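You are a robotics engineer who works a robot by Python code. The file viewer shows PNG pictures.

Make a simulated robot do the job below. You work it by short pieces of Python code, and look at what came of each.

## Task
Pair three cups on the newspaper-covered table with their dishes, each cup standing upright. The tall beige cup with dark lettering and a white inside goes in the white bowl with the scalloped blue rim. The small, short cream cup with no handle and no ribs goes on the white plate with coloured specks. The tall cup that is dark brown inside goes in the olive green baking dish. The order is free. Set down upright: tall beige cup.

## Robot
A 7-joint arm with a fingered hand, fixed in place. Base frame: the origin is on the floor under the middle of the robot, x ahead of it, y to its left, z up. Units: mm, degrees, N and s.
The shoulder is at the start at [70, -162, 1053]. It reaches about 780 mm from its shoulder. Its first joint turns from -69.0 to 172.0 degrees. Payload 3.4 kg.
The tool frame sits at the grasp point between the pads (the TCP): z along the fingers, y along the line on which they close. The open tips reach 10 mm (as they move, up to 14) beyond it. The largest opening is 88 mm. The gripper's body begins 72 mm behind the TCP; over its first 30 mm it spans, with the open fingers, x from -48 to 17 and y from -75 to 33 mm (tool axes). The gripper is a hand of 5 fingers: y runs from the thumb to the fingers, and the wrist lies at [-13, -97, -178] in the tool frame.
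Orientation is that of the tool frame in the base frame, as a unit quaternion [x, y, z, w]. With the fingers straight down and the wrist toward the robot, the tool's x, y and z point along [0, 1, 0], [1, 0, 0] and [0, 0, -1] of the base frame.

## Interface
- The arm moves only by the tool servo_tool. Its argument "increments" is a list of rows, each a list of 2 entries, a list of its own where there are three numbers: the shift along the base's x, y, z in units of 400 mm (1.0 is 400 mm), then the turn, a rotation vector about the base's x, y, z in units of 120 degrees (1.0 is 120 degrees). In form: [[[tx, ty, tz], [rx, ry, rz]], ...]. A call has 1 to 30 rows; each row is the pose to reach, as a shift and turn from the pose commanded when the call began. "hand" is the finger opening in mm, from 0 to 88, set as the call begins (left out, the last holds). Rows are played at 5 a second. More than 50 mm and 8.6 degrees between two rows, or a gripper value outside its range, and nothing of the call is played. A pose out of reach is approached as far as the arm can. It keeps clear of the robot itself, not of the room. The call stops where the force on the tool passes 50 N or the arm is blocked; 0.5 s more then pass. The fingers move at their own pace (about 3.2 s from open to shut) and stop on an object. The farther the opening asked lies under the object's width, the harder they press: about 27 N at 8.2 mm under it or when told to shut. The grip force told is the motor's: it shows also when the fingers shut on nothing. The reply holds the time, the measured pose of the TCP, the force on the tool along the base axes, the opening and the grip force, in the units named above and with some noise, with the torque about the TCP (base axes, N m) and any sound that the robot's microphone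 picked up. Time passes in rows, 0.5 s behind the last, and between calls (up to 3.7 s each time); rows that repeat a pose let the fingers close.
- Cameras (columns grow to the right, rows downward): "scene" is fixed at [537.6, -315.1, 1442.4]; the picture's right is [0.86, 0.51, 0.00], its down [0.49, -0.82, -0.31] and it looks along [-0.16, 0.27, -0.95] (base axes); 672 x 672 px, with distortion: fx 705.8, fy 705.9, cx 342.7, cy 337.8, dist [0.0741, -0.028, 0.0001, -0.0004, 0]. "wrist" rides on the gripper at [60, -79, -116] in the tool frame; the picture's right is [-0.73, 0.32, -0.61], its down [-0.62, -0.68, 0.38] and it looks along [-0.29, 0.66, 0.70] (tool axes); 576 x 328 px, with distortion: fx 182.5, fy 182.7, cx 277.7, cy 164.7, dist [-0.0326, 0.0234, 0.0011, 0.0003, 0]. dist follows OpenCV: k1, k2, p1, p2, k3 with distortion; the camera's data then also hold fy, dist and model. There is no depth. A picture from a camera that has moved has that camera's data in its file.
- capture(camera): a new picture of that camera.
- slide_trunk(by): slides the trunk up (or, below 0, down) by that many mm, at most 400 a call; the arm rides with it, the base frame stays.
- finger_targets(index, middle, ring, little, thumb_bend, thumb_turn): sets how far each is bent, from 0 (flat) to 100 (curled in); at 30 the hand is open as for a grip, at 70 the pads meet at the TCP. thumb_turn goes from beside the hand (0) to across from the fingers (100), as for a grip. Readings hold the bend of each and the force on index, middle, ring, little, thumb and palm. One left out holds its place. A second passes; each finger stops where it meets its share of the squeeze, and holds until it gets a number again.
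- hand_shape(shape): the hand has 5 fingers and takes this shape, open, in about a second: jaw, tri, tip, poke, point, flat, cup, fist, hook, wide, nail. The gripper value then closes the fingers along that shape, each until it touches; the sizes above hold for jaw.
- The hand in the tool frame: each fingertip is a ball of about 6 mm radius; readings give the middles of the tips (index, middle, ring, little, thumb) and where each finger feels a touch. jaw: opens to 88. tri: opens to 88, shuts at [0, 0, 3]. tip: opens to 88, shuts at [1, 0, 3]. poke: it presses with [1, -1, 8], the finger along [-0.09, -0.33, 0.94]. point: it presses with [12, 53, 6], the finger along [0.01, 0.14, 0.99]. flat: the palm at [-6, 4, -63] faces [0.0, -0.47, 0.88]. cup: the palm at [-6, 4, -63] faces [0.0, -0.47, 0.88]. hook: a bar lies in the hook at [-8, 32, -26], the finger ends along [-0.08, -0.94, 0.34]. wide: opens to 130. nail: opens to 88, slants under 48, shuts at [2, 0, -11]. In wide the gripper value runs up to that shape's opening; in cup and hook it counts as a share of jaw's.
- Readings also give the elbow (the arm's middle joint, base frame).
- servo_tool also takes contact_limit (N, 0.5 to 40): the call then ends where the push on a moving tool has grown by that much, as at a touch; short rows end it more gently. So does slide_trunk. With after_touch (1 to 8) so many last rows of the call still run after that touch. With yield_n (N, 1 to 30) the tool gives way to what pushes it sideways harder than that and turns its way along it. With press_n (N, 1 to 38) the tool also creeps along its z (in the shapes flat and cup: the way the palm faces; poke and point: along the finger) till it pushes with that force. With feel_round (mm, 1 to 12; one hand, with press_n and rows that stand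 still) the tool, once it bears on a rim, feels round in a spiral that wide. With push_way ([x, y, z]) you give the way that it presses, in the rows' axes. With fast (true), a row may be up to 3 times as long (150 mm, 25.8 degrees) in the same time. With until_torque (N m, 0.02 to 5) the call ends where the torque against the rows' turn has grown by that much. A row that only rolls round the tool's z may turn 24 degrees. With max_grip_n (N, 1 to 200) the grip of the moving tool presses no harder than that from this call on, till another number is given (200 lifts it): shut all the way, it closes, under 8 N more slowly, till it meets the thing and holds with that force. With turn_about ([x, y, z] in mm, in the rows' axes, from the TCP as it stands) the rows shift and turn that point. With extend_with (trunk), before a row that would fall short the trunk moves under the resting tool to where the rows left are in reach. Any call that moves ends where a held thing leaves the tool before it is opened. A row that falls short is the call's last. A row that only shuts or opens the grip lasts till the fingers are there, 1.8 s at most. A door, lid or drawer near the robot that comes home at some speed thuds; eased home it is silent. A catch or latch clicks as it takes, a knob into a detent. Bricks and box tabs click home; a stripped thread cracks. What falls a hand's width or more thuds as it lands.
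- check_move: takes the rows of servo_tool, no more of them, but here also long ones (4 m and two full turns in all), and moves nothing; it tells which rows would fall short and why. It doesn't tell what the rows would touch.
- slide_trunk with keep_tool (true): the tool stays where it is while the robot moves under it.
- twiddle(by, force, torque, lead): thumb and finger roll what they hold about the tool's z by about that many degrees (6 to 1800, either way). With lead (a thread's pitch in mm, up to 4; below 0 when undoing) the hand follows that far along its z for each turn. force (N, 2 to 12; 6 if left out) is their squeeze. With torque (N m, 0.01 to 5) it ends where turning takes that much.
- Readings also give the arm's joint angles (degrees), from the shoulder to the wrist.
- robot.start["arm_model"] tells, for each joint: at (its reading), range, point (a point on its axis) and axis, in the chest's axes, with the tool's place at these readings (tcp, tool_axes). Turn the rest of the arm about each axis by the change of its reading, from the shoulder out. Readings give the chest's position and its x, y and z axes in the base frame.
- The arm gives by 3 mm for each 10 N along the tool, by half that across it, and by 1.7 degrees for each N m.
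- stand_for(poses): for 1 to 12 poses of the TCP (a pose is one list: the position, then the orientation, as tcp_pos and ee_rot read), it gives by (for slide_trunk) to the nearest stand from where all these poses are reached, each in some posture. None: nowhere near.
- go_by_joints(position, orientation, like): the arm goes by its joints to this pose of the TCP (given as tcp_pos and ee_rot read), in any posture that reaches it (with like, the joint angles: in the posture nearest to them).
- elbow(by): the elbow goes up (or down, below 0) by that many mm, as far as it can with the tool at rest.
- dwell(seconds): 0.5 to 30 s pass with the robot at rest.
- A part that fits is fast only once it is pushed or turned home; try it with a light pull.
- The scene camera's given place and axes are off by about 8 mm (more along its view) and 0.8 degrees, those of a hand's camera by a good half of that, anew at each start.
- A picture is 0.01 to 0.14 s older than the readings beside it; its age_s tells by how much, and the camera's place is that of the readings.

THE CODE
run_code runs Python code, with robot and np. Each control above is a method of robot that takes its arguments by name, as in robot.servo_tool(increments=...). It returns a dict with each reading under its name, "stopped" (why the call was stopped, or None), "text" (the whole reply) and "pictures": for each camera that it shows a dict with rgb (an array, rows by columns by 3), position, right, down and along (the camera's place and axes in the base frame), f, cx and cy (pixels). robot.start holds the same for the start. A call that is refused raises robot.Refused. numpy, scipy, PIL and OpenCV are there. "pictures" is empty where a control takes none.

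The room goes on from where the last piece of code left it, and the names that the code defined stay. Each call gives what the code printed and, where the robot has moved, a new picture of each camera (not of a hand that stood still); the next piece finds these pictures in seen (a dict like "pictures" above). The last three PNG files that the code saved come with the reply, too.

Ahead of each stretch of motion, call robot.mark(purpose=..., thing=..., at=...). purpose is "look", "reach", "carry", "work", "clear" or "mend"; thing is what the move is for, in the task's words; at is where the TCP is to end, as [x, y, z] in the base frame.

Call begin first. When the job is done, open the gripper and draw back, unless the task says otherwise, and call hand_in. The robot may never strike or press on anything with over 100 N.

Request:
begin()

```text
The code runs in /workdir/runs/start0.
time: 0.0
tcp_pos: [212.4, -295.8, 688.6]
ee_rot: [0.706, 0.708, 0.0, -0.002]
wrist_force: [0.5, -0.1, 0.3]
ft_torque: [-0.03, -0.02, -0.05]
gripper_width: 87.7
grip_force: 0.1
shape: jaw
bend: [30.0, 30.0, 30.0, 30.0, 30.0, 97.0]
finger forces: [0.1, 0.0, 0.1, 0.0, 0.1, 0.0]
fingertips: [[4.9, 49.6, 2.1], [-9.1, 49.8, 2.7], [-23.1, 50.1, 0.5], [-35.9, 47.7, -16.2], [0.0, -49.8, 0.8]]
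joint angles: [-66.8, 38.3, 26.3, 142.7, 25.2, -44.0, 23.8]
elbow: [-136.1, -363.2, 936.3]
trunk travel left (down, up): [-539.0, 401.0]
chest position: [5.0, 0.2, 1053.5]
chest axes: [[1.0, -0.0001, -0.0053], [0.0001, 1.0, 0.0005], [0.0053, -0.0005, 1.0]]
at 0 s; pictures: scene, wrist
```

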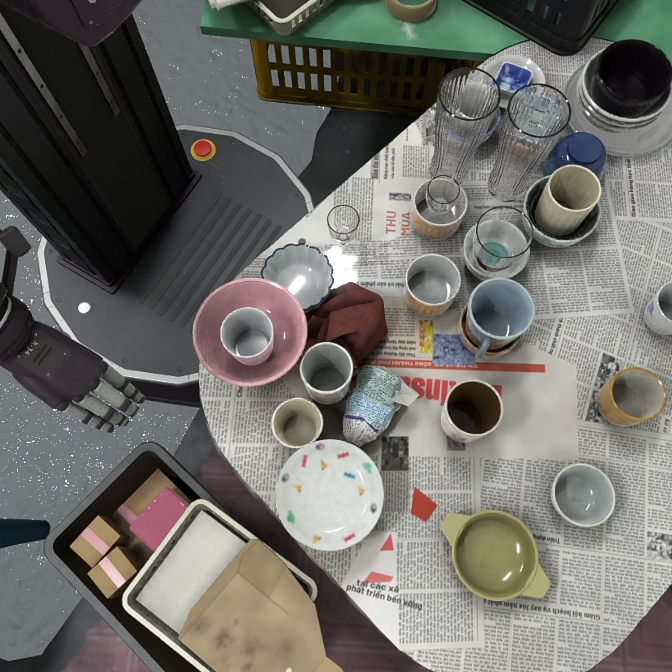

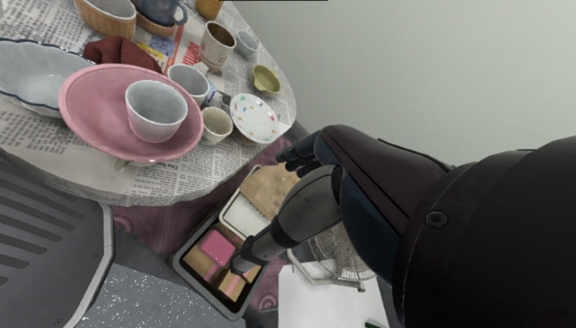

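```python
import numpy as np, cv2
from PIL import Image
S=robot.start
for k,v in S.items():
    if k not in('pictures','text'): print(k,v)
for c,p in S['pictures'].items():
    print(c,{k:v for k,v in p.items() if k!='rgb'})
def crop(p,box,s,name):
    im=Image.fromarray(p['rgb'] if isinstance(p,dict) else p).crop(box)
    im=im.resize((int(im.width*s),int(im.height*s)),Image.BICUBIC); im.save(name)
sc0=S['pictures']['scene']; wr0=S['pictures']['wrist']
crop(sc0,(180,220,430,570),4,'a.png')
crop(sc0,(400,330,672,620),4,'b.png')
crop(wr0,(0,0,320,200),4,'c.png')
```

```text
stopped None
time 0.0
tcp_pos [212.4, -295.8, 688.6]
ee_rot [0.706, 0.708, 0.0, -0.002]
wrist_force [0.5, -0.1, 0.3]
ft_torque [-0.03, -0.02, -0.05]
gripper_width 87.7
grip_force 0.1
shape jaw
bend [30.0, 30.0, 30.0, 30.0, 30.0, 97.0]
finger forces [0.1, 0.0, 0.1, 0.0, 0.1, 0.0]
fingertips [[4.9, 49.6, 2.1], [-9.1, 49.8, 2.7], [-23.1, 50.1, 0.5], [-35.9, 47.7, -16.2], [0.0, -49.8, 0.8]]
joint angles [-66.8, 38.3, 26.3, 142.7, 25.2, -44.0, 23.8]
elbow [-136.1, -363.2, 936.3]
trunk travel left (down, up) [-539.0, 401.0]
chest position [5.0, 0.2, 1053.5]
chest axes [[1.0, -0.0001, -0.0053], [0.0001, 1.0, 0.0005], [0.0053, -0.0005, 1.0]]
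arm_model {'at': [-66.81, 38.29, 26.32, 142.7, 25.18, -44.04, 23.83], 'range': [[-66.0, 170.0], [-23.0, 147.0], [-147.0, 147.0], [2.0, 144.0], [-164.0, 164.0], [-81.0, 81.0], [-172.0, 172.0]], 'point': [[64.4, -94.5, -0.7], [64.4, -161.1, -0.7], [-2.3, -218.5, -29.7], [-140.6, -362.5, -117.6], [-60.5, -357.6, -154.4], [106.7, -307.5, -186.9], [140.2, -307.5, -230.5]], 'axis': [[0.0, -1.0, 0.0005], [-0.3986, 0.0005, 0.9171], [-0.7198, -0.6198, -0.3125], [0.3326, -0.7032, 0.6284], [0.9418, 0.282, -0.183], [0.3217, -0.914, 0.2471], [0.6092, 0.0, -0.793]], 'slides': [False, False, False, False, False, False, False], 'tcp': [205.2, -295.0, -363.8], 'tool_axes': [[-0.0014, 1.0, -0.0011], [1.0, 0.0014, 0.0093], [0.0093, -0.0011, -1.0]]}
scene {'position': array([ 537.6, -315.1, 1442.4]), 'right': array([0.8585, 0.5127, 0.    ]), 'down': array([ 0.4875, -0.8163, -0.3099]), 'along': array([-0.1589,  0.2661, -0.9508]), 'f': 705.8, 'cx': 342.7, 'cy': 337.8, 'fy': 705.9, 'dist': array([ 0.0741, -0.028 ,  0.0001, -0.0004,  0.    ]), 'model': 'radial', 'age_s': 0.04}
wrist {'position': array([ 133.6, -236.4,  805.2]), 'right': array([ 0.3239, -0.7263,  0.6063]), 'down': array([-0.6807, -0.6239, -0.3838]), 'along': array([ 0.6571, -0.2885, -0.6965]), 'f': 182.5, 'cx': 277.7, 'cy': 164.7, 'fy': 182.7, 'dist': array([-0.0326,  0.0234,  0.0011,  0.0003,  0.    ]), 'model': 'radial', 'age_s': 0.024}
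at 0 s; pictures: a.png, b.png, c.png
```

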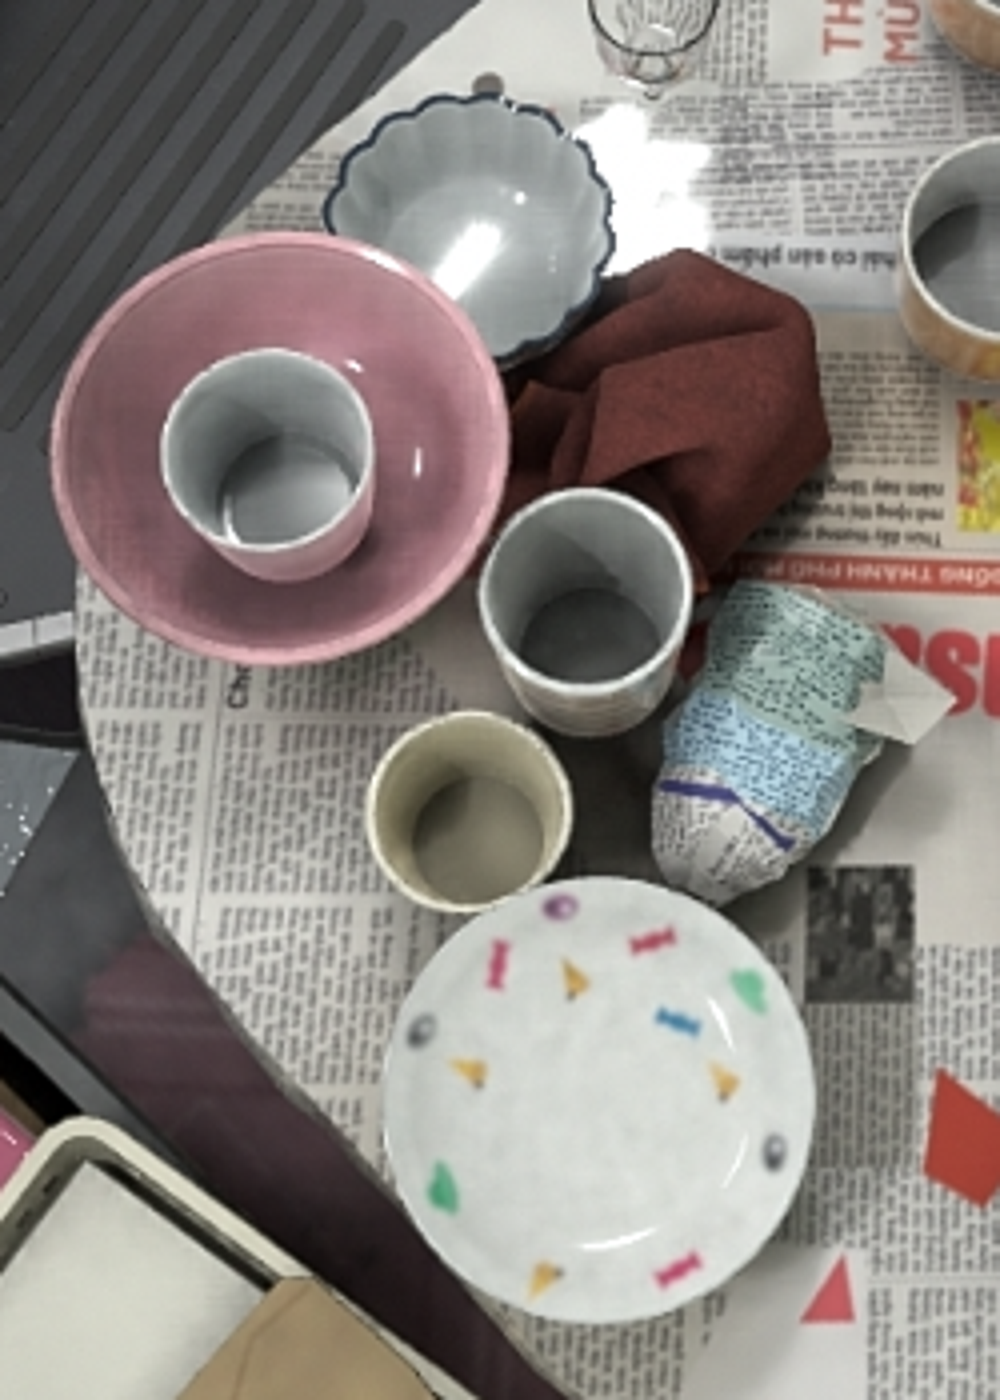

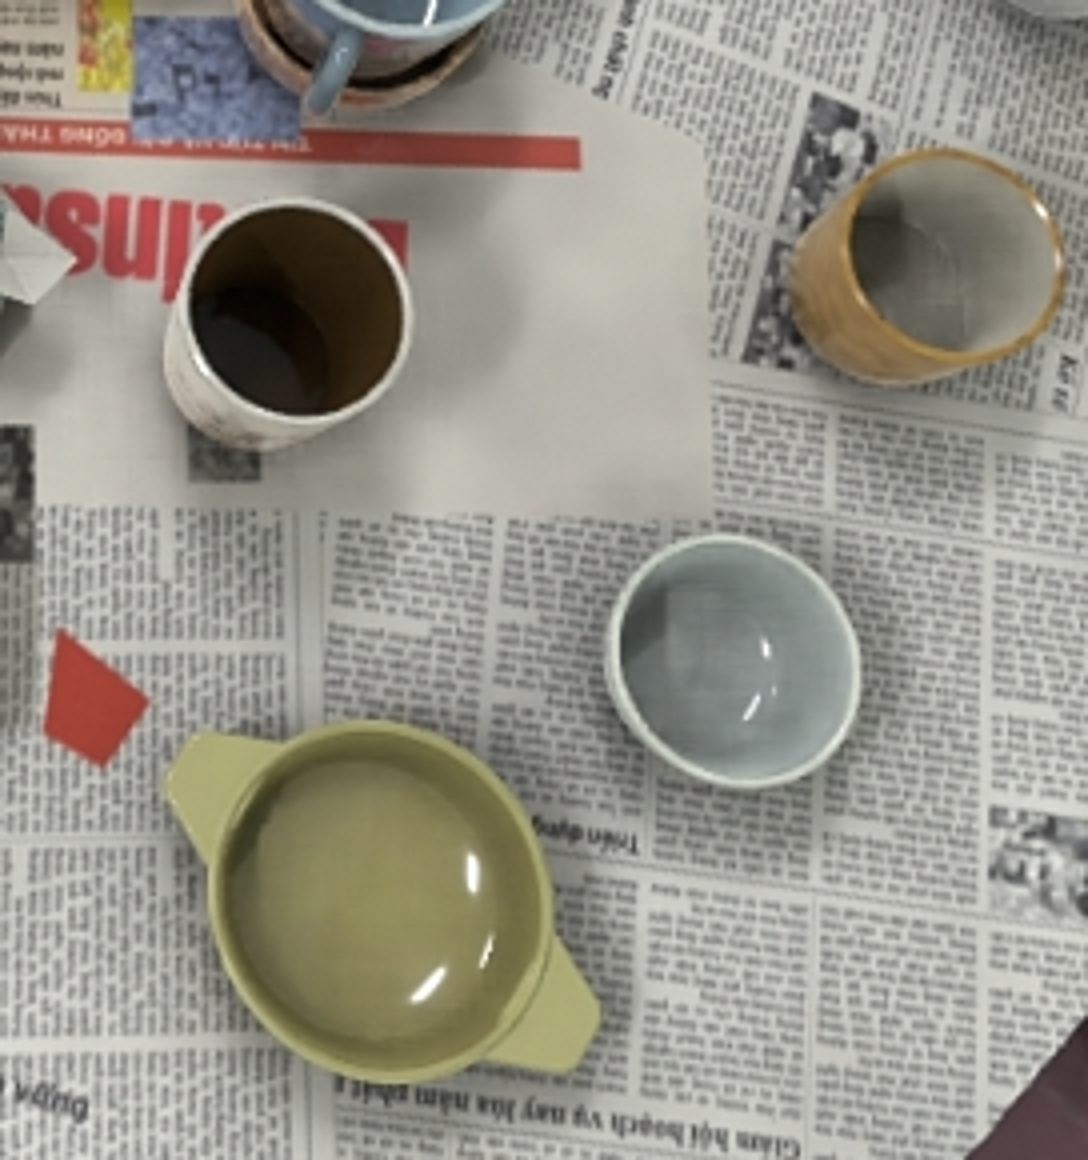

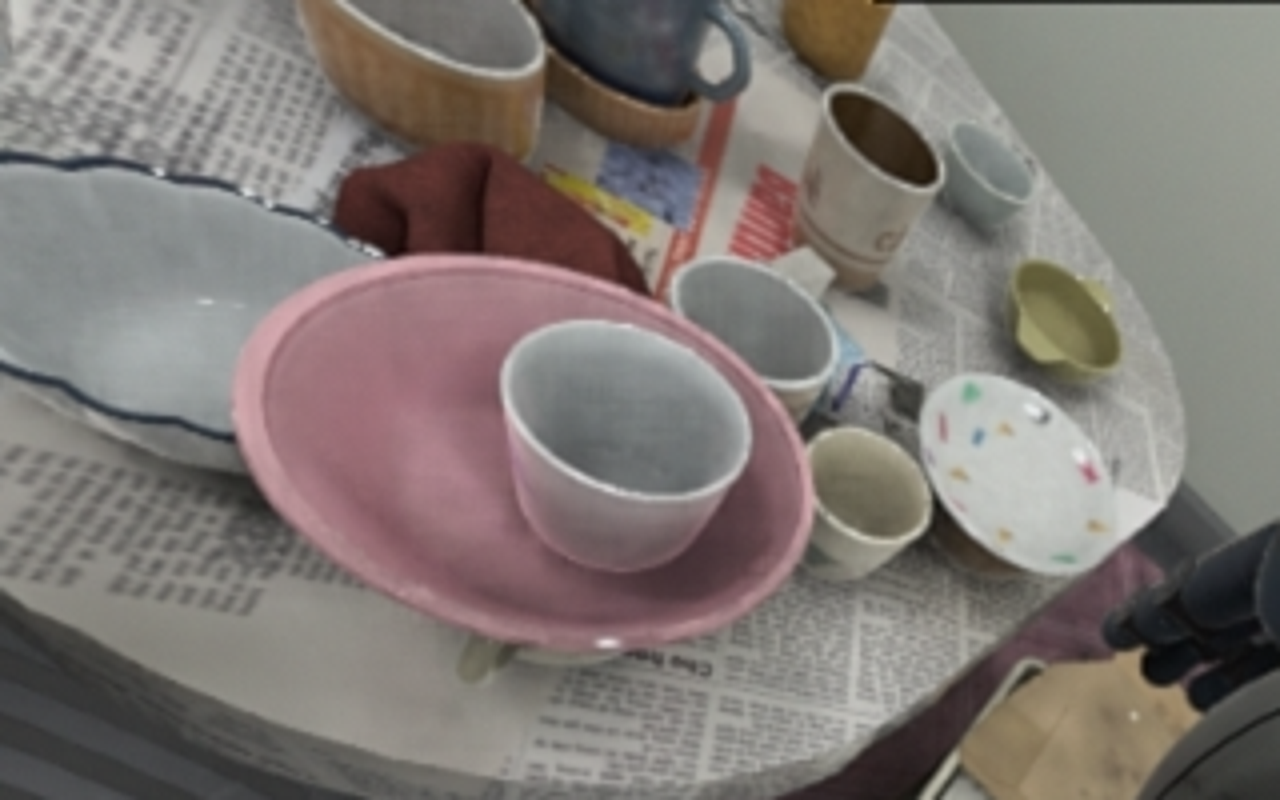

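```python
from scipy.optimize import least_squares
from scipy.spatial.transform import Rotation as Rot
def KD(p): return np.array([[p['f'],0,p['cx']],[0,p['fy'],p['cy']],[0,0,1.]]),np.array(p['dist'],float)
def RM(p): return np.array([p['right'],p['down'],p['along']],float)
def proj(p,X):
    X=np.atleast_2d(np.array(X,float)); K,D=KD(p)
    c=(X-p['position'])@RM(p).T
    return cv2.projectPoints(c,np.zeros(3),np.zeros(3),K,D)[0][:,0]
def rays(p,uv):
    K,D=KD(p); uv=np.atleast_2d(np.array(uv,float))
    n=cv2.undistortPointsIter(uv[:,None,:],K,D,None,None,(3,100,1e-9))[:,0]
    d=np.c_[n,np.ones(len(n))]@RM(p); return d/np.linalg.norm(d,axis=1,keepdims=True)
def atz(p,uv,z):
    d=rays(p,uv); return p['position']+d*((z-p['position'][2])/d[:,2])[:,None]
def un(pts,box,s): return (np.array(pts,float)+.5)/s-.5+np.array(box[:2])
A=lambda q:un(q,(180,220),4); B=lambda q:un(q,(400,330),4); C=lambda q:un(q,(0,0),4)
obs={
'beige':[(sc0,A([(585,490),(691,592),(585,695),(481,592),(512,518),(660,520),(660,666),(510,664)])),(wr0,C([(672,290),(720,258),(790,285),(836,350),(790,390),(825,380)]))],
'cream':[(sc0,A([(470,712),(571,810),(468,910),(368,810),(398,740),(541,740),(397,881)])),(wr0,C([(845,428),(900,455),(931,510),(885,545),(830,515),(812,445)]))],
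'plate':[(sc0,A([(600,877),(815,1100),(600,1322),(384,1100),(447,943),(752,945),(752,1258),(447,1258)])),(wr0,C([(975,374),(920,430),(960,525),(1060,575),(1115,520),(1060,415)]))],
'pink':[(sc0,A([(280,231),(510,440),(285,665),(52,450),(118,296),(440,288),(445,596),(118,604)])),(wr0,C([(233,400),(450,254),(680,320),(812,490),(600,648),(380,580),(300,298)]))],
'pinkcup':[(sc0,A([(270,349),(374,448),(268,550),(163,450)])),(wr0,C([(502,375),(590,321),(750,440),(655,500),(560,462),(690,355)]))],
'scal':[(sc0,A([(326,215),(440,97),(540,110),(611,225),(575,325),(370,130)])),(wr0,C([(20,157),(170,175),(300,213),(30,378),(130,415),(220,437)]))],
'brown':[(sc0,B([(297,198),(412,310),(300,425),(182,310),(216,230),(380,232),(380,390)])),(wr0,C([(845,84),(824,102),(860,160),(920,192),(943,170),(900,110)]))],
'olive':[(sc0,B([(375,720),(552,900),(385,1082),(209,895),(500,772),(262,1030)])),(wr0,C([(1035,259),(1011,283),(1090,376),(1122,350),(1085,285),(1040,345)]))],
'bluebowl':[(sc0,B([(728,535),(860,665),(740,788),(607,655)])),(wr0,C([(960,121),(946,137),(1015,203),(1033,185),(1005,140)]))],
}
th=np.linspace(0,2*np.pi,721)
def circ(q): return np.c_[q[0]+q[3]*np.cos(th),q[1]+q[3]*np.sin(th),np.full_like(th,q[2])]
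def cres(q,p,uv):
    c=proj(p,circ(q)); out=[]
    for u in uv:
        d=np.linalg.norm(c[:-1]-u,axis=1); i=d.argmin(); t=c[i+1]-c[i]; t/=np.linalg.norm(t); e=u-c[i]
        out.append(t[0]*e[1]-t[1]*e[0])
    return np.array(out)
def fit(ob,z0=650):
    P=atz(ob[0][0],ob[0][1],z0); m=P.mean(0); q0=[m[0],m[1],z0,np.linalg.norm(P-m,axis=1).mean()]
    r=least_squares(lambda q:np.concatenate([cres(q,p,uv) for p,uv in ob]),q0)
    return r.x,np.sqrt(np.mean(r.fun**2))
F={}
for k,ob in obs.items():
    F[k],e=fit(ob); print(k,F[k].round(1),round(e,2))
crop(sc0,(390,20,672,380),3.5,'a.png')
crop(sc0,(0,220,200,470),4,'b.png')
R0=Rot.from_quat(S['ee_rot']).as_matrix()
print(proj(sc0,np.array(S['fingertips'])@R0.T+S['tcp_pos']))
print(proj(wr0,np.array(S['fingertips'])@R0.T+S['tcp_pos']))
```

```text
beige [ 391.2 -115.2  548.3   35.1] 2.87
cream [ 390.5 -190.   511.7   33.4] 2.43
plate [ 475.8 -246.   517.7   68.9] 1.53
pink [ 283.1 -129.1  559.9   72.4] 4.13
pinkcup [ 287.7 -139.5  588.1   32.7] 3.51
scal [275.2  -5.7 494.6  51.5] 2.51
brown [581.6 -59.4 544.5  37.5] 1.89
olive [ 695.8 -198.1  482.2   55.8] 1.29
bluebowl [758.4 -74.7 494.6  40.5] 1.14
[[135.52500408 411.80290476]
 [128.0559401  423.06196937]
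 [119.79787455 434.01984965]
 [105.62793479 440.61133143]
 [ 57.70734415 370.09098192]]
[[286.69841512 156.83542784]
 [296.06852493 165.62338929]
 [306.91072086 172.97893015]
 [327.22370209 176.63356364]
 [249.33574367 260.82574769]]
at 0 s; pictures: a.png, b.png
```

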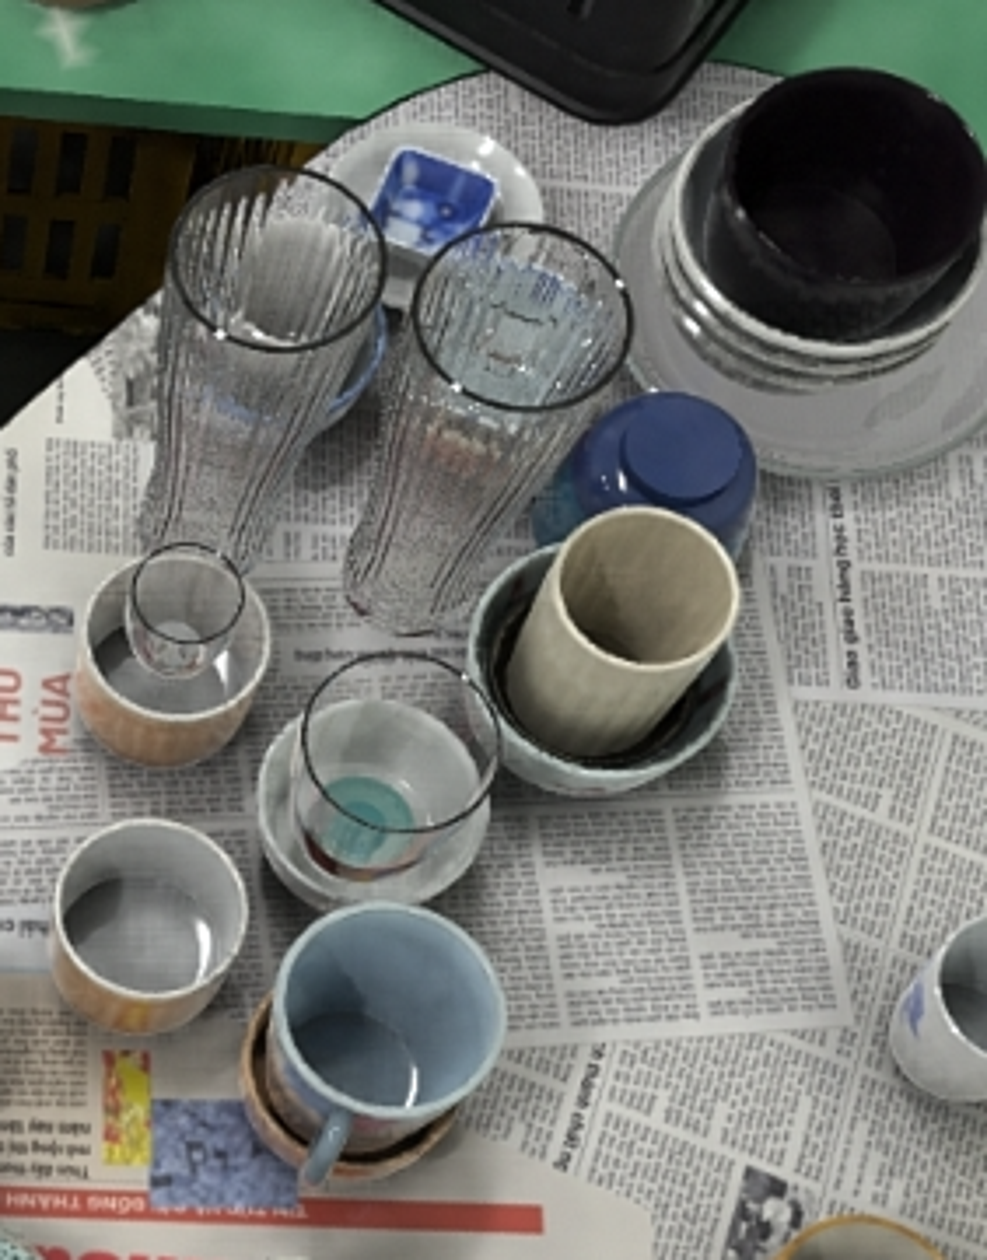

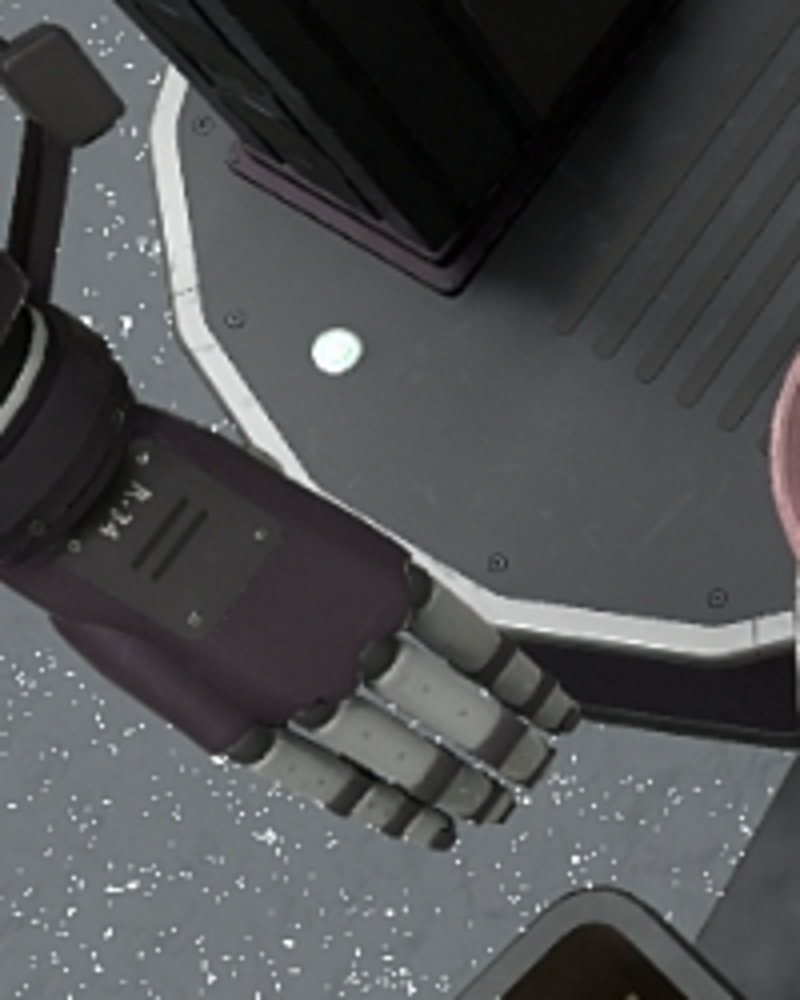

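```python
def gam(p,g=0.55): return (255*(p['rgb']/255.)**g).astype(np.uint8)
crop(gam(wr0),(220,115,360,290),7,'a.png')
crop(gam(sc0),(40,340,160,450),9,'b.png')
crop(sc0,(260,330,380,460),9,'c.png')
```

```text
at 0 s; pictures: a.png, b.png, c.png
```

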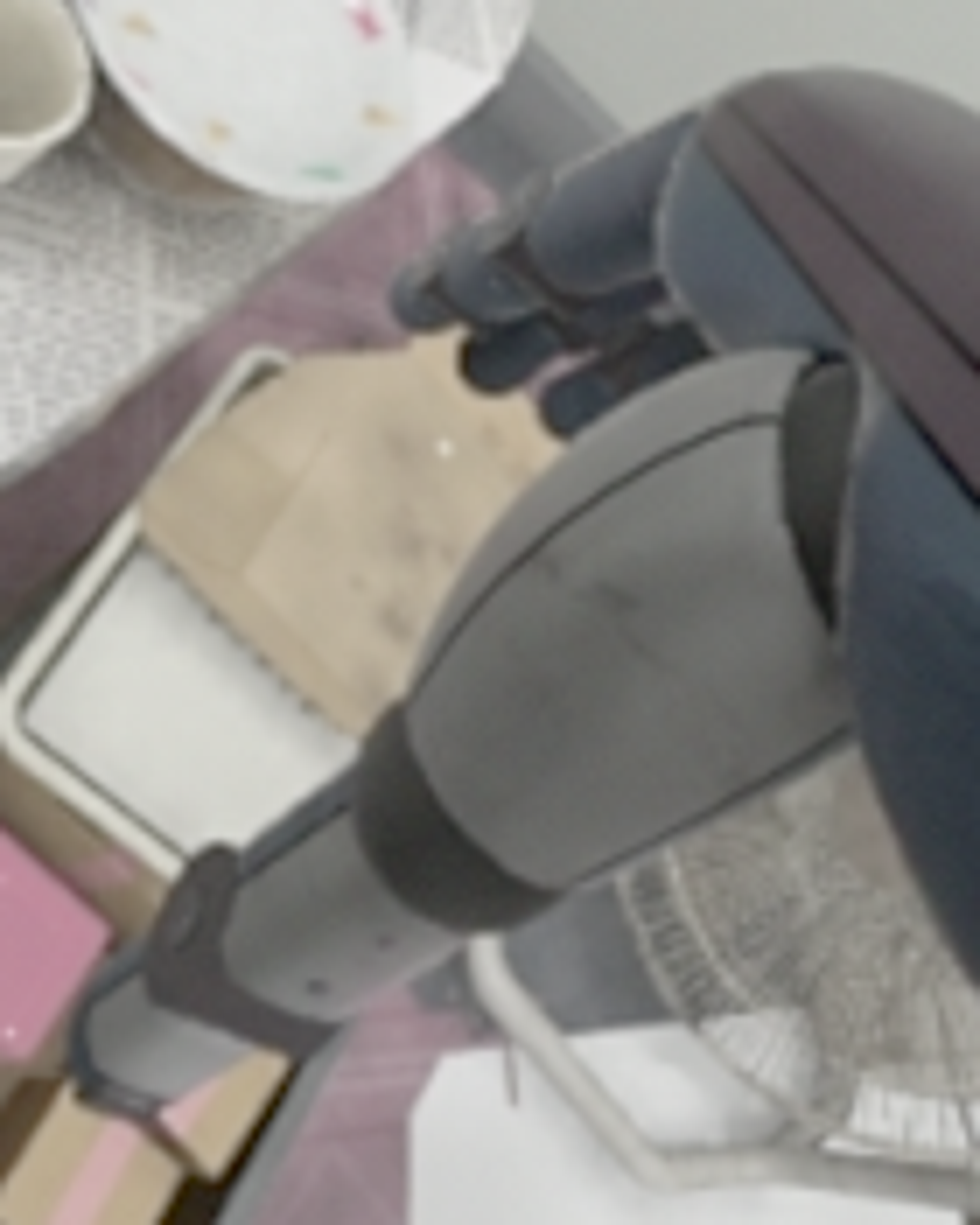

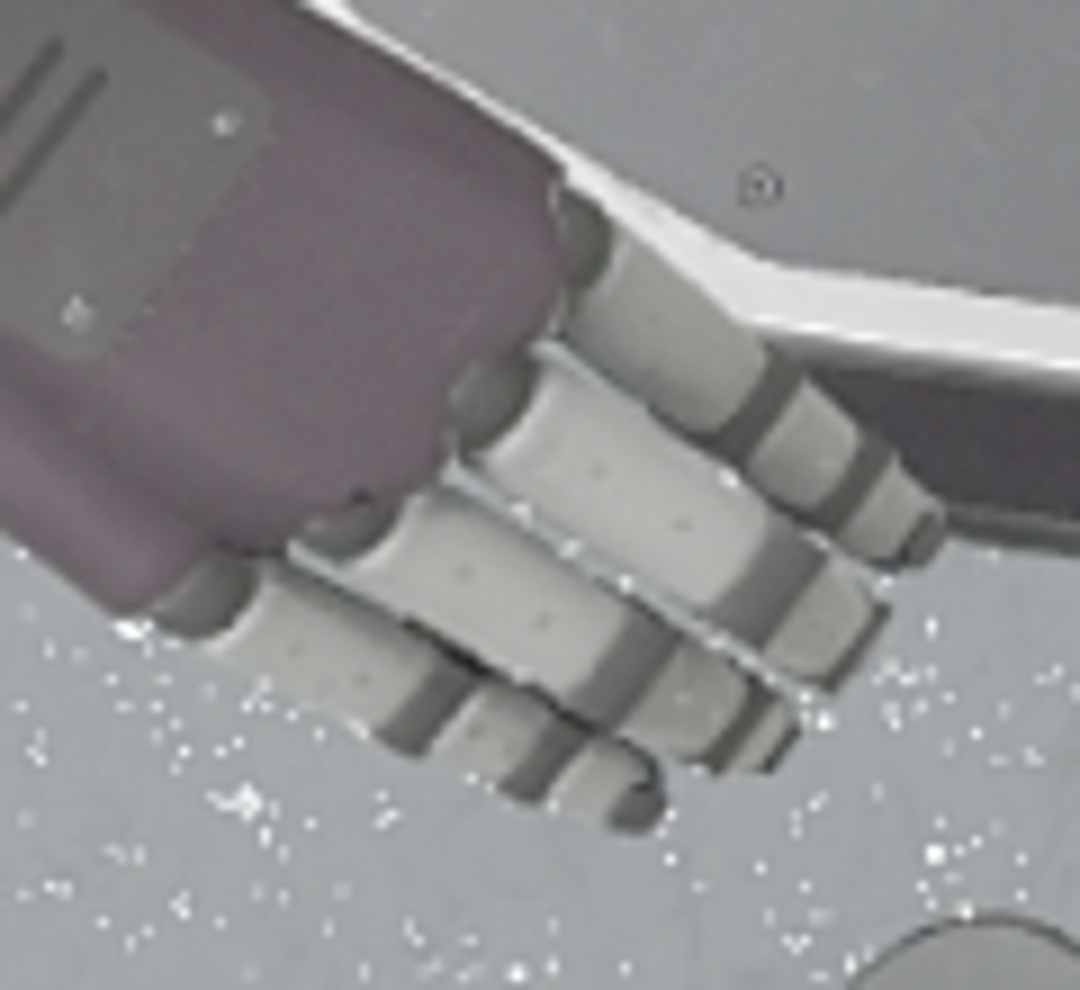

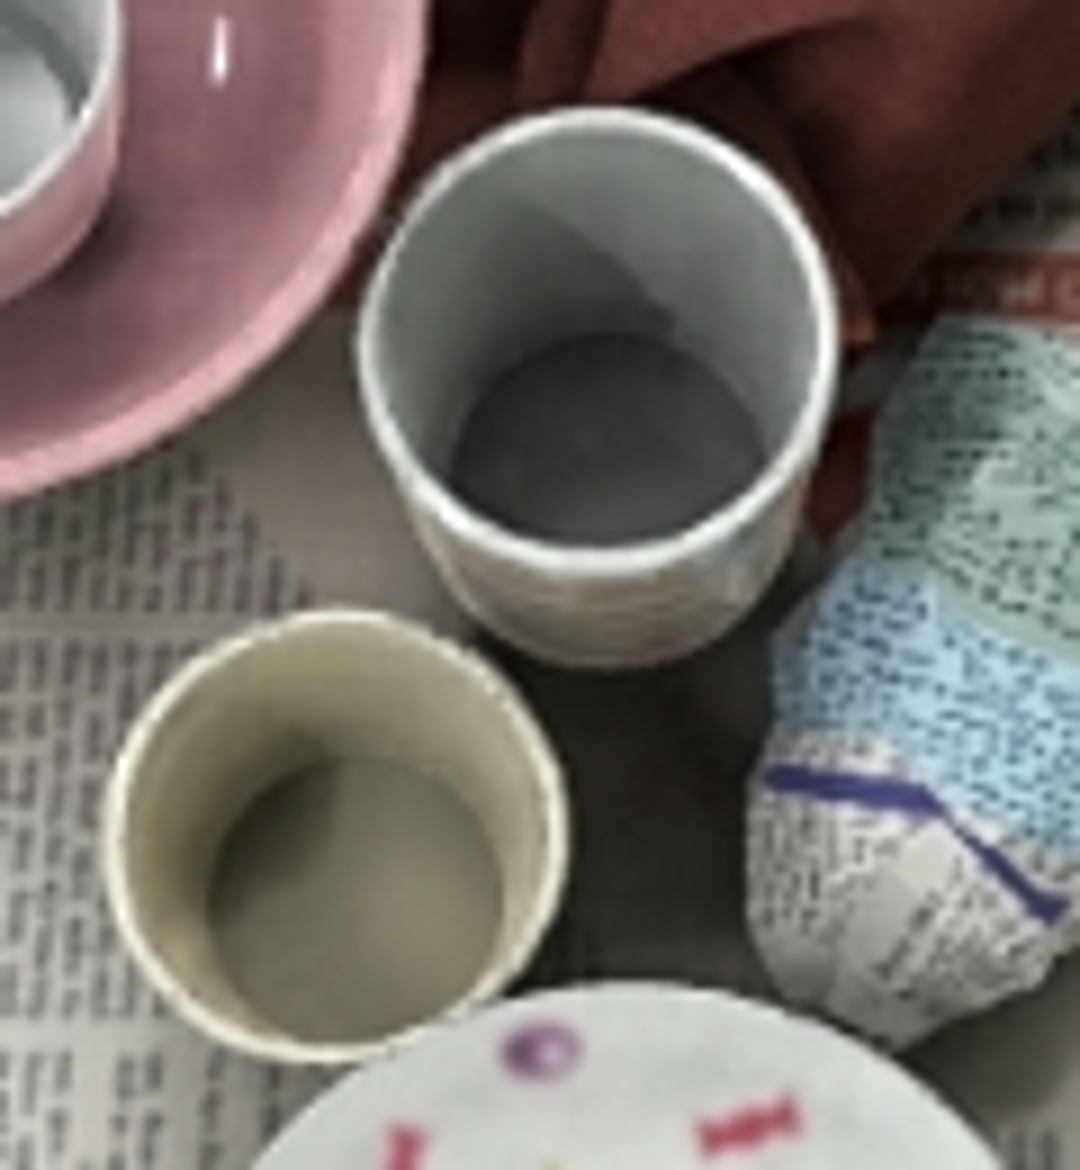

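```python
def tag(p,rd,kind):
    p=dict(p); p['kind']=kind; p['Rt']=Rot.from_quat(rd['ee_rot']).as_matrix(); p['tcp']=np.array(rd['tcp_pos'],float); p['tips']=np.array(rd['fingertips'])@p['Rt'].T+p['tcp']; return p
sc0.update(tag(sc0,S,'s')); wr0.update(tag(wr0,S,'w'))
def corr(p,cal):
    q=dict(p)
    if p['kind']=='s': dt=cal[0:3]; dr=cal[3:6]
    else: dt=p['Rt']@cal[6:9]; dr=p['Rt']@cal[9:12]
    R=Rot.from_rotvec(np.radians(dr)).as_matrix()
    q['position']=p['position']+dt
    for k in('right','down','along'): q[k]=R@p[k]
    return q
tipobs=[(wr0,[0,1,2],un([(425,297),(497,358),(578,405)],(220,115),7),1.0),
        (sc0,[0,2,3],un([(905,530),(755,730),(628,795)],(40,340),9),1.5)]
# point matches
ptobs={
'g1':[(sc0,A([(748,990)])),(wr0,C([(972,391)]))],
'bl':[(sc0,A([(678,1022)])),(wr0,C([(979,437)]))],
'p1':[(sc0,A([(653,942)])),(wr0,C([(943,427)]))],
'p2':[(sc0,A([(678,1270)])),(wr0,C([(1088,472)]))],
'g2':[(sc0,A([(443,1187)])),(wr0,C([(1063,559)]))],
'k1':[(sc0,A([(775,1152)])),(wr0,C([(1038,412)]))],
'y1':[(sc0,A([(545,1277)])),(wr0,C([(1096,526)]))],
'y2':[(sc0,A([(473,1072)])),(wr0,C([(1005,535)]))],
}
th=np.linspace(0,2*np.pi,241)
def cres(q,p,uv):
    c=proj(p,circ(q)); uv=np.asarray(uv)
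    m=(c[1:]+c[:-1])/2; t=c[1:]-c[:-1]; t/=np.linalg.norm(t,axis=1,keepdims=True)
    i=((uv[:,None]-m[None])**2).sum(2).argmin(1); e=uv-m[i]
    return t[i,0]*e[:,1]-t[i,1]*e[:,0]
sig=np.array([6,6,9,.6,.6,.6,3,3,3,.35,.35,.35])
def bundle():
    global cal,F,PT
    ks=list(obs); ps=list(ptobs)
    for k in ks:
        if k not in F: F[k]=fit(obs[k],500)[0]
    x0=np.r_[np.zeros(12),np.concatenate([F[k] for k in ks]),np.concatenate([atz(ptobs[k][0][0],ptobs[k][0][1],500)[0] for k in ps])]
    def f(x):
        c=x[:12]; o=[c/sig]; cache={}
        def cc(p):
            if id(p) not in cache: cache[id(p)]=corr(p,c)
            return cache[id(p)]
        for p,i,uv,s in tipobs: o.append(((proj(cc(p),p['tips'][i])-uv)/s).ravel())
        for j,k in enumerate(ks):
            for p,uv in obs[k]: o.append(cres(x[12+4*j:16+4*j],cc(p),uv)/(1.5 if k=='scal' else .6))
        n=12+4*len(ks)
        for j,k in enumerate(ps):
            for p,uv in ptobs[k]: o.append((proj(cc(p),x[n+3*j:n+3*j+3])-uv).ravel()/.6)
        return np.concatenate(o)
    r=least_squares(f,x0,loss='soft_l1',x_scale='jac',max_nfev=60)
    cal=r.x[:12]; sd=np.sqrt(np.diag(np.linalg.pinv(r.jac.T@r.jac)))
    print('cal',cal.round(2),'rms',np.sqrt(np.mean(r.fun**2)).round(2))
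    for j,k in enumerate(ks):
        F[k]=r.x[12+4*j:16+4*j]; print(k,F[k].round(1),sd[12+4*j:16+4*j].round(1),[np.sqrt(np.mean(cres(F[k],corr(p,cal),uv)**2)).round(2) for p,uv in obs[k]])
    n=12+4*len(ks); PT={k:r.x[n+3*j:n+3*j+3] for j,k in enumerate(ps)}
    print({k:v.round(0).tolist() for k,v in PT.items()})
    for p,i,uv,s in tipobs: print('tips',(proj(corr(p,cal),p['tips'][i])-uv).round(1).tolist())
bundle()
RD=Rot.from_matrix(np.array([[0,1,0],[1,0,0],[0,0,-1.]]).T)
def ori(yaw,tilt=0): return Rot.from_euler('z',yaw,degrees=True)*RD*Rot.from_euler('x',tilt,degrees=True)
poses=[[391,-115,530,70],[391,-115,680,70],[275,-6,540,20],[275,-6,680,20],[390,-190,495,65],[476,-246,555,65],[582,-59,525,30],[696,-198,530,10],[696,-198,620,10]]
print(robot.stand_for(poses=[p[:3]+ori(p[3]).as_quat().tolist() for p in poses]))
```

```text
cal [-4.53 -3.69 -1.41 -0.64 -0.64  0.16 -1.98 -0.48 -4.56 -0.07 -0.55  0.08] rms 0.66
beige [ 396.  -126.3  547.2   34.5] [2.3 2.3 3.1 0.4] [np.float64(0.17), np.float64(0.2)]
cream [ 396.5 -202.7  512.6   33.2] [2.3 1.9 3.5 0.5] [np.float64(0.26), np.float64(0.66)]
plate [ 481.6 -259.2  516.6   69. ] [2.9 1.9 3.3 0.8] [np.float64(0.25), np.float64(0.32)]
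pink [ 286.3 -137.2  559.1   74.5] [1.7 2.1 3.  0.8] [np.float64(0.44), np.float64(0.82)]
pinkcup [ 291.4 -146.5  586.3   33.3] [1.6 1.9 2.5 0.4] [np.float64(0.09), np.float64(0.5)]
scal [282.7 -22.8 499.9  51.8] [2.5 4.  4.8 1. ] [np.float64(0.54), np.float64(0.31)]
brown [585.9 -72.7 546.3  36.8] [4.2 3.3 3.8 0.5] [np.float64(0.54), np.float64(0.21)]
olive [ 701.  -212.   484.2   55.4] [5.6 3.1 4.9 0.8] [np.float64(0.72), np.float64(0.46)]
bluebowl [762.6 -88.3 497.1  40.2] [6.5 4.  5.3 0.7] [np.float64(0.16), np.float64(0.4)]
{'g1': [506.0, -206.0, 515.0], 'bl': [491.0, -226.0, 504.0], 'p1': [471.0, -208.0, 509.0], 'p2': [531.0, -292.0, 512.0], 'g2': [454.0, -309.0, 511.0], 'k1': [539.0, -245.0, 513.0], 'y1': [496.0, -315.0, 512.0], 'y2': [442.0, -273.0, 505.0]}
tips [[0.9, -0.4], [-0.1, -0.4], [-1.0, 0.2]]
tips [[-1.5, 0.6], [-0.5, 0.4], [-0.4, -0.3]]
{'stopped': None, 'text': 'by: None', 'by': None, 'pictures': {}}
at 0 s; pictures: scene, wrist
```

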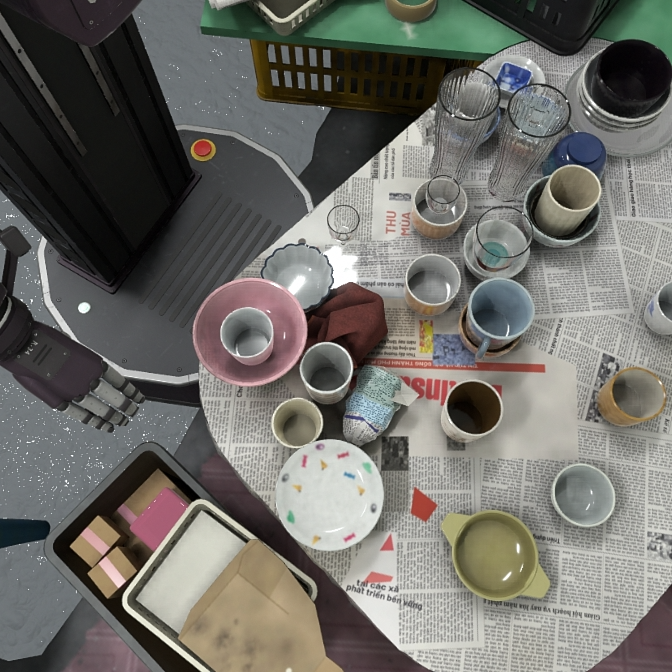

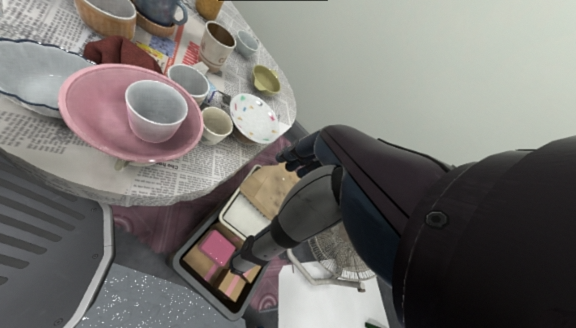

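```python
poses=[[396,-126,530,70],[396,-126,680,70],[283,-23,540,20],[283,-23,680,20],[283,-23,680,35],[396,-203,495,65],[482,-259,555,65],[586,-73,525,30],[701,-212,530,10],[701,-212,600,10],[701,-212,530,-5],[701,-212,600,-5]]
for p in poses: print(p,robot.stand_for(poses=[p[:3]+ori(p[3]).as_quat().tolist()])['text'])
cmdP=np.array(S['tcp_pos'],float); cmdR=Rot.from_quat(S['ee_rot'])
def rows(L): return [[((np.array(p,float)-cmdP)/400).tolist(),((r*cmdR.inv()).as_rotvec(degrees=True)/120).tolist()] for p,r in L]
print(robot.check_move(increments=rows([([396,-126,640],ori(70)),([396,-126,530],ori(70)),([396,-126,660],ori(70)),([283,-23,660],ori(20)),([283,-23,540],ori(20))]))['text'])
```

```text
[396, -126, 530, 70] by: -100.0
[396, -126, 680, 70] by: 0.0
[283, -23, 540, 20] by: 0.0
[283, -23, 680, 20] by: 100.0
[283, -23, 680, 35] by: 0.0
[396, -203, 495, 65] by: -100.0
[482, -259, 555, 65] by: -200.0
[586, -73, 525, 30] by: -300.0
[701, -212, 530, 10] by: None
[701, -212, 600, 10] by: -300.0
[701, -212, 530, -5] by: -300.0
[701, -212, 600, -5] by: -200.0
every row is in reach
fingertips at the last pose, as now bent (base frame): [[326.0, -1.0, 538.0], [332.0, -14.0, 537.0], [337.0, -27.0, 540.0], [339.0, -40.0, 556.0], [235.0, -40.0, 538.0]]
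at 0 s; pictures: scene, wrist
```

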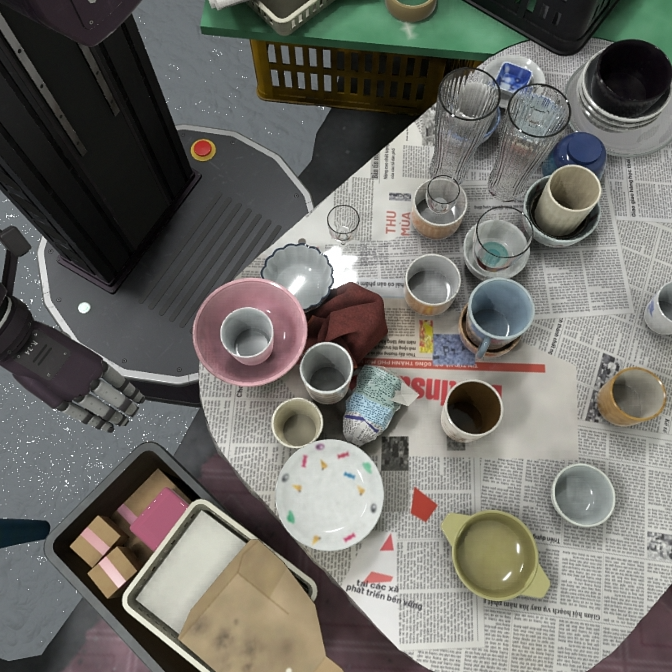

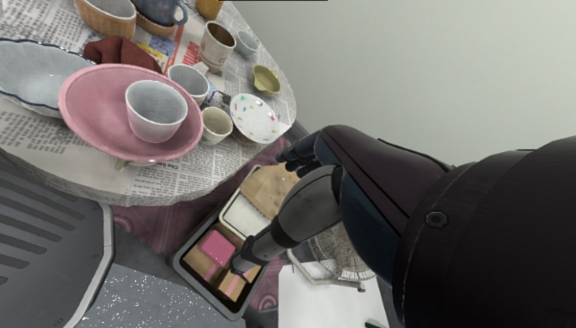

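```python
from scipy.interpolate import PchipInterpolator
cmdYaw=0.
def path(W,step=32,rstep=6.5,ease=True,nmin=3):
    # W: waypoints [x,y,z,yaw]; smooth curve from the commanded pose
    Q=np.array([list(cmdP)+[cmdYaw]]+[list(w) for w in W],float)
    d=np.maximum(np.linalg.norm(np.diff(Q[:,:3],axis=0),axis=1)/step,np.abs(np.diff(Q[:,3]))/rstep)
    s=np.r_[0,np.cumsum(d)]; D=PchipInterpolator(s,Q)(np.linspace(0,s[-1],600))
    dd=np.maximum(np.linalg.norm(np.diff(D[:,:3],axis=0),axis=1)/step,np.abs(np.diff(D[:,3]))/rstep); ss=np.r_[0,np.cumsum(dd)]
    n=max(nmin,int(np.ceil(ss[-1]))+(2 if ease else 0))
    v=np.array([min(1,(i+1)/3,(n-i)/3) for i in range(n)]) if ease else np.ones(n)
    u=np.cumsum(v)/v.sum()*ss[-1]
    return np.array([np.interp(u,ss,D[:,k]) for k in range(4)]).T
def prow(P): return rows([(p[:3],ori(p[3])) for p in P])
def show(r):
    print(r['text'])
def play(P,**kw):
    global cmdP,cmdR,cmdYaw,last
    r=robot.servo_tool(increments=prow(P),**kw); last=r
    if r['stopped'] is None: cmdP=np.array(P[-1][:3],float); cmdYaw=float(P[-1][3]); cmdR=ori(cmdYaw)
    else:
        cmdP=np.array(r['tcp_pos'],float); y=Rot.from_quat(r['ee_rot']).as_matrix()[:,1]; yw=float(np.degrees(np.arctan2(y[1],y[0])))
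        if abs(P[-1][3]-cmdYaw)>0.1: cmdYaw=yw; cmdR=ori(cmdYaw)
    show(r); return r
P=path([[396,-126,612,75]]); print(P.round(0))
ck=robot.check_move(increments=prow(P))['text']; print(ck)
if ck.startswith('every row'):
    robot.mark(purpose='reach',thing='tall beige cup',at=[396,-126,532])
    r=play(P,hand=88)
```

```text
[[ 218. -291.  686.    2.]
 [ 228. -282.  682.    6.]
 [ 243. -267.  676.   13.]
 [ 258. -253.  669.   19.]
 [ 274. -239.  663.   25.]
 [ 289. -225.  657.   31.]
 [ 304. -211.  650.   38.]
 [ 320. -197.  644.   44.]
 [ 335. -183.  638.   50.]
 [ 350. -168.  631.   56.]
 [ 365. -154.  625.   63.]
 [ 381. -140.  618.   69.]
 [ 391. -131.  614.   73.]
 [ 396. -126.  612.   75.]]
every row is in reach
fingertips at the last pose, as now bent (base frame): [[403.0, -77.0, 610.0], [417.0, -80.0, 609.0], [430.0, -83.0, 612.0], [442.0, -89.0, 628.0], [382.0, -174.0, 610.0]]
time: 4.0
tcp_pos: [395.9, -126.3, 611.7]
ee_rot: [0.132, 0.991, 0.0, 0.001]
wrist_force: [-0.4, 0.6, -0.8]
ft_torque: [-0.02, -0.03, -0.02]
gripper_width: 87.7
grip_force: 0.0
shape: jaw
bend: [30.0, 30.0, 30.0, 30.0, 30.0, 97.0]
finger forces: [0.0, 0.1, 0.0, 0.0, 0.1, 0.0]
fingertips: [[4.9, 49.6, 2.1], [-9.1, 49.8, 2.7], [-23.1, 50.1, 0.5], [-35.9, 47.7, -16.2], [0.0, -49.8, 0.8]]
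joint angles: [17.1, 44.0, -41.8, 100.9, 70.0, -56.6, -46.9]
elbow: [157.9, -362.3, 835.4]
joints allow a turn about the tool's z of: [110.0, -180.0]
trunk travel left (down, up): [-539.0, 401.0]
chest position: [6.5, -1.3, 1052.8]
chest axes: [[1.0, 0.0001, -0.0061], [-0.0001, 1.0, 0.0003], [0.0061, -0.0003, 1.0]]
at 4 s; pictures: scene, wrist
```

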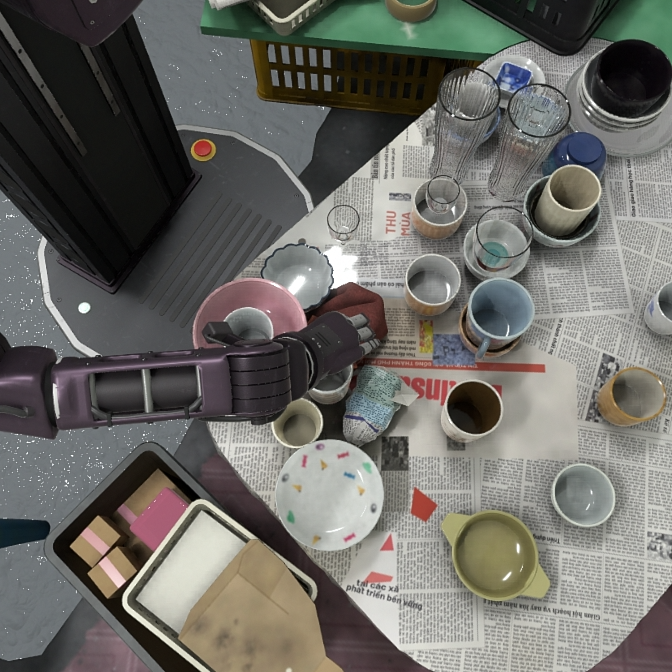

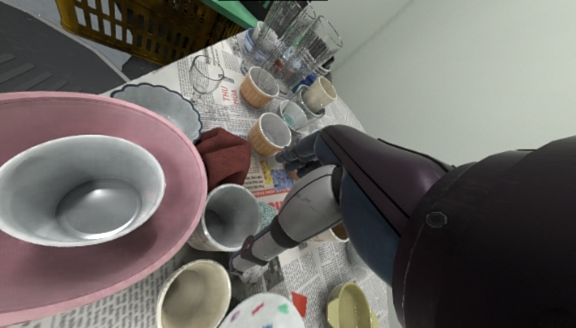

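```python
wr1=tag(seen['wrist'],last,'w'); sc1=tag(seen['scene'],last,'s')
def over(p,box,s,name,extra=None,g=None):
    im=np.array(Image.fromarray(gam(p,g) if g else p['rgb']).crop(box).resize((int((box[2]-box[0])*s),int((box[3]-box[1])*s)),Image.BICUBIC))
    q=corr(p,cal)
    def dots(X,col,r=1):
        X=np.atleast_2d(X); X=X[(X-q['position'])@q['along']>20]
        if len(X)==0: return
        for u in (proj(q,X)-box[:2]+.5)*s-.5:
            if abs(u).max()<5000: cv2.circle(im,(int(round(u[0])),int(round(u[1]))),r,col,-1)
    for k in F: dots(circ(F[k])[::6],(255,0,0),2)
    dots(p['tips'],(0,255,0),3)
    if extra is not None: dots(extra,(0,255,255),2)
    Image.fromarray(im).save(name)
over(wr1,(140,170,390,328),5,'a.png')
over(wr1,(0,40,310,260),4,'b.png')
over(sc1,(290,290,410,400),8,'c.png')
```

```text
at 4 s; pictures: a.png, b.png, c.png
```

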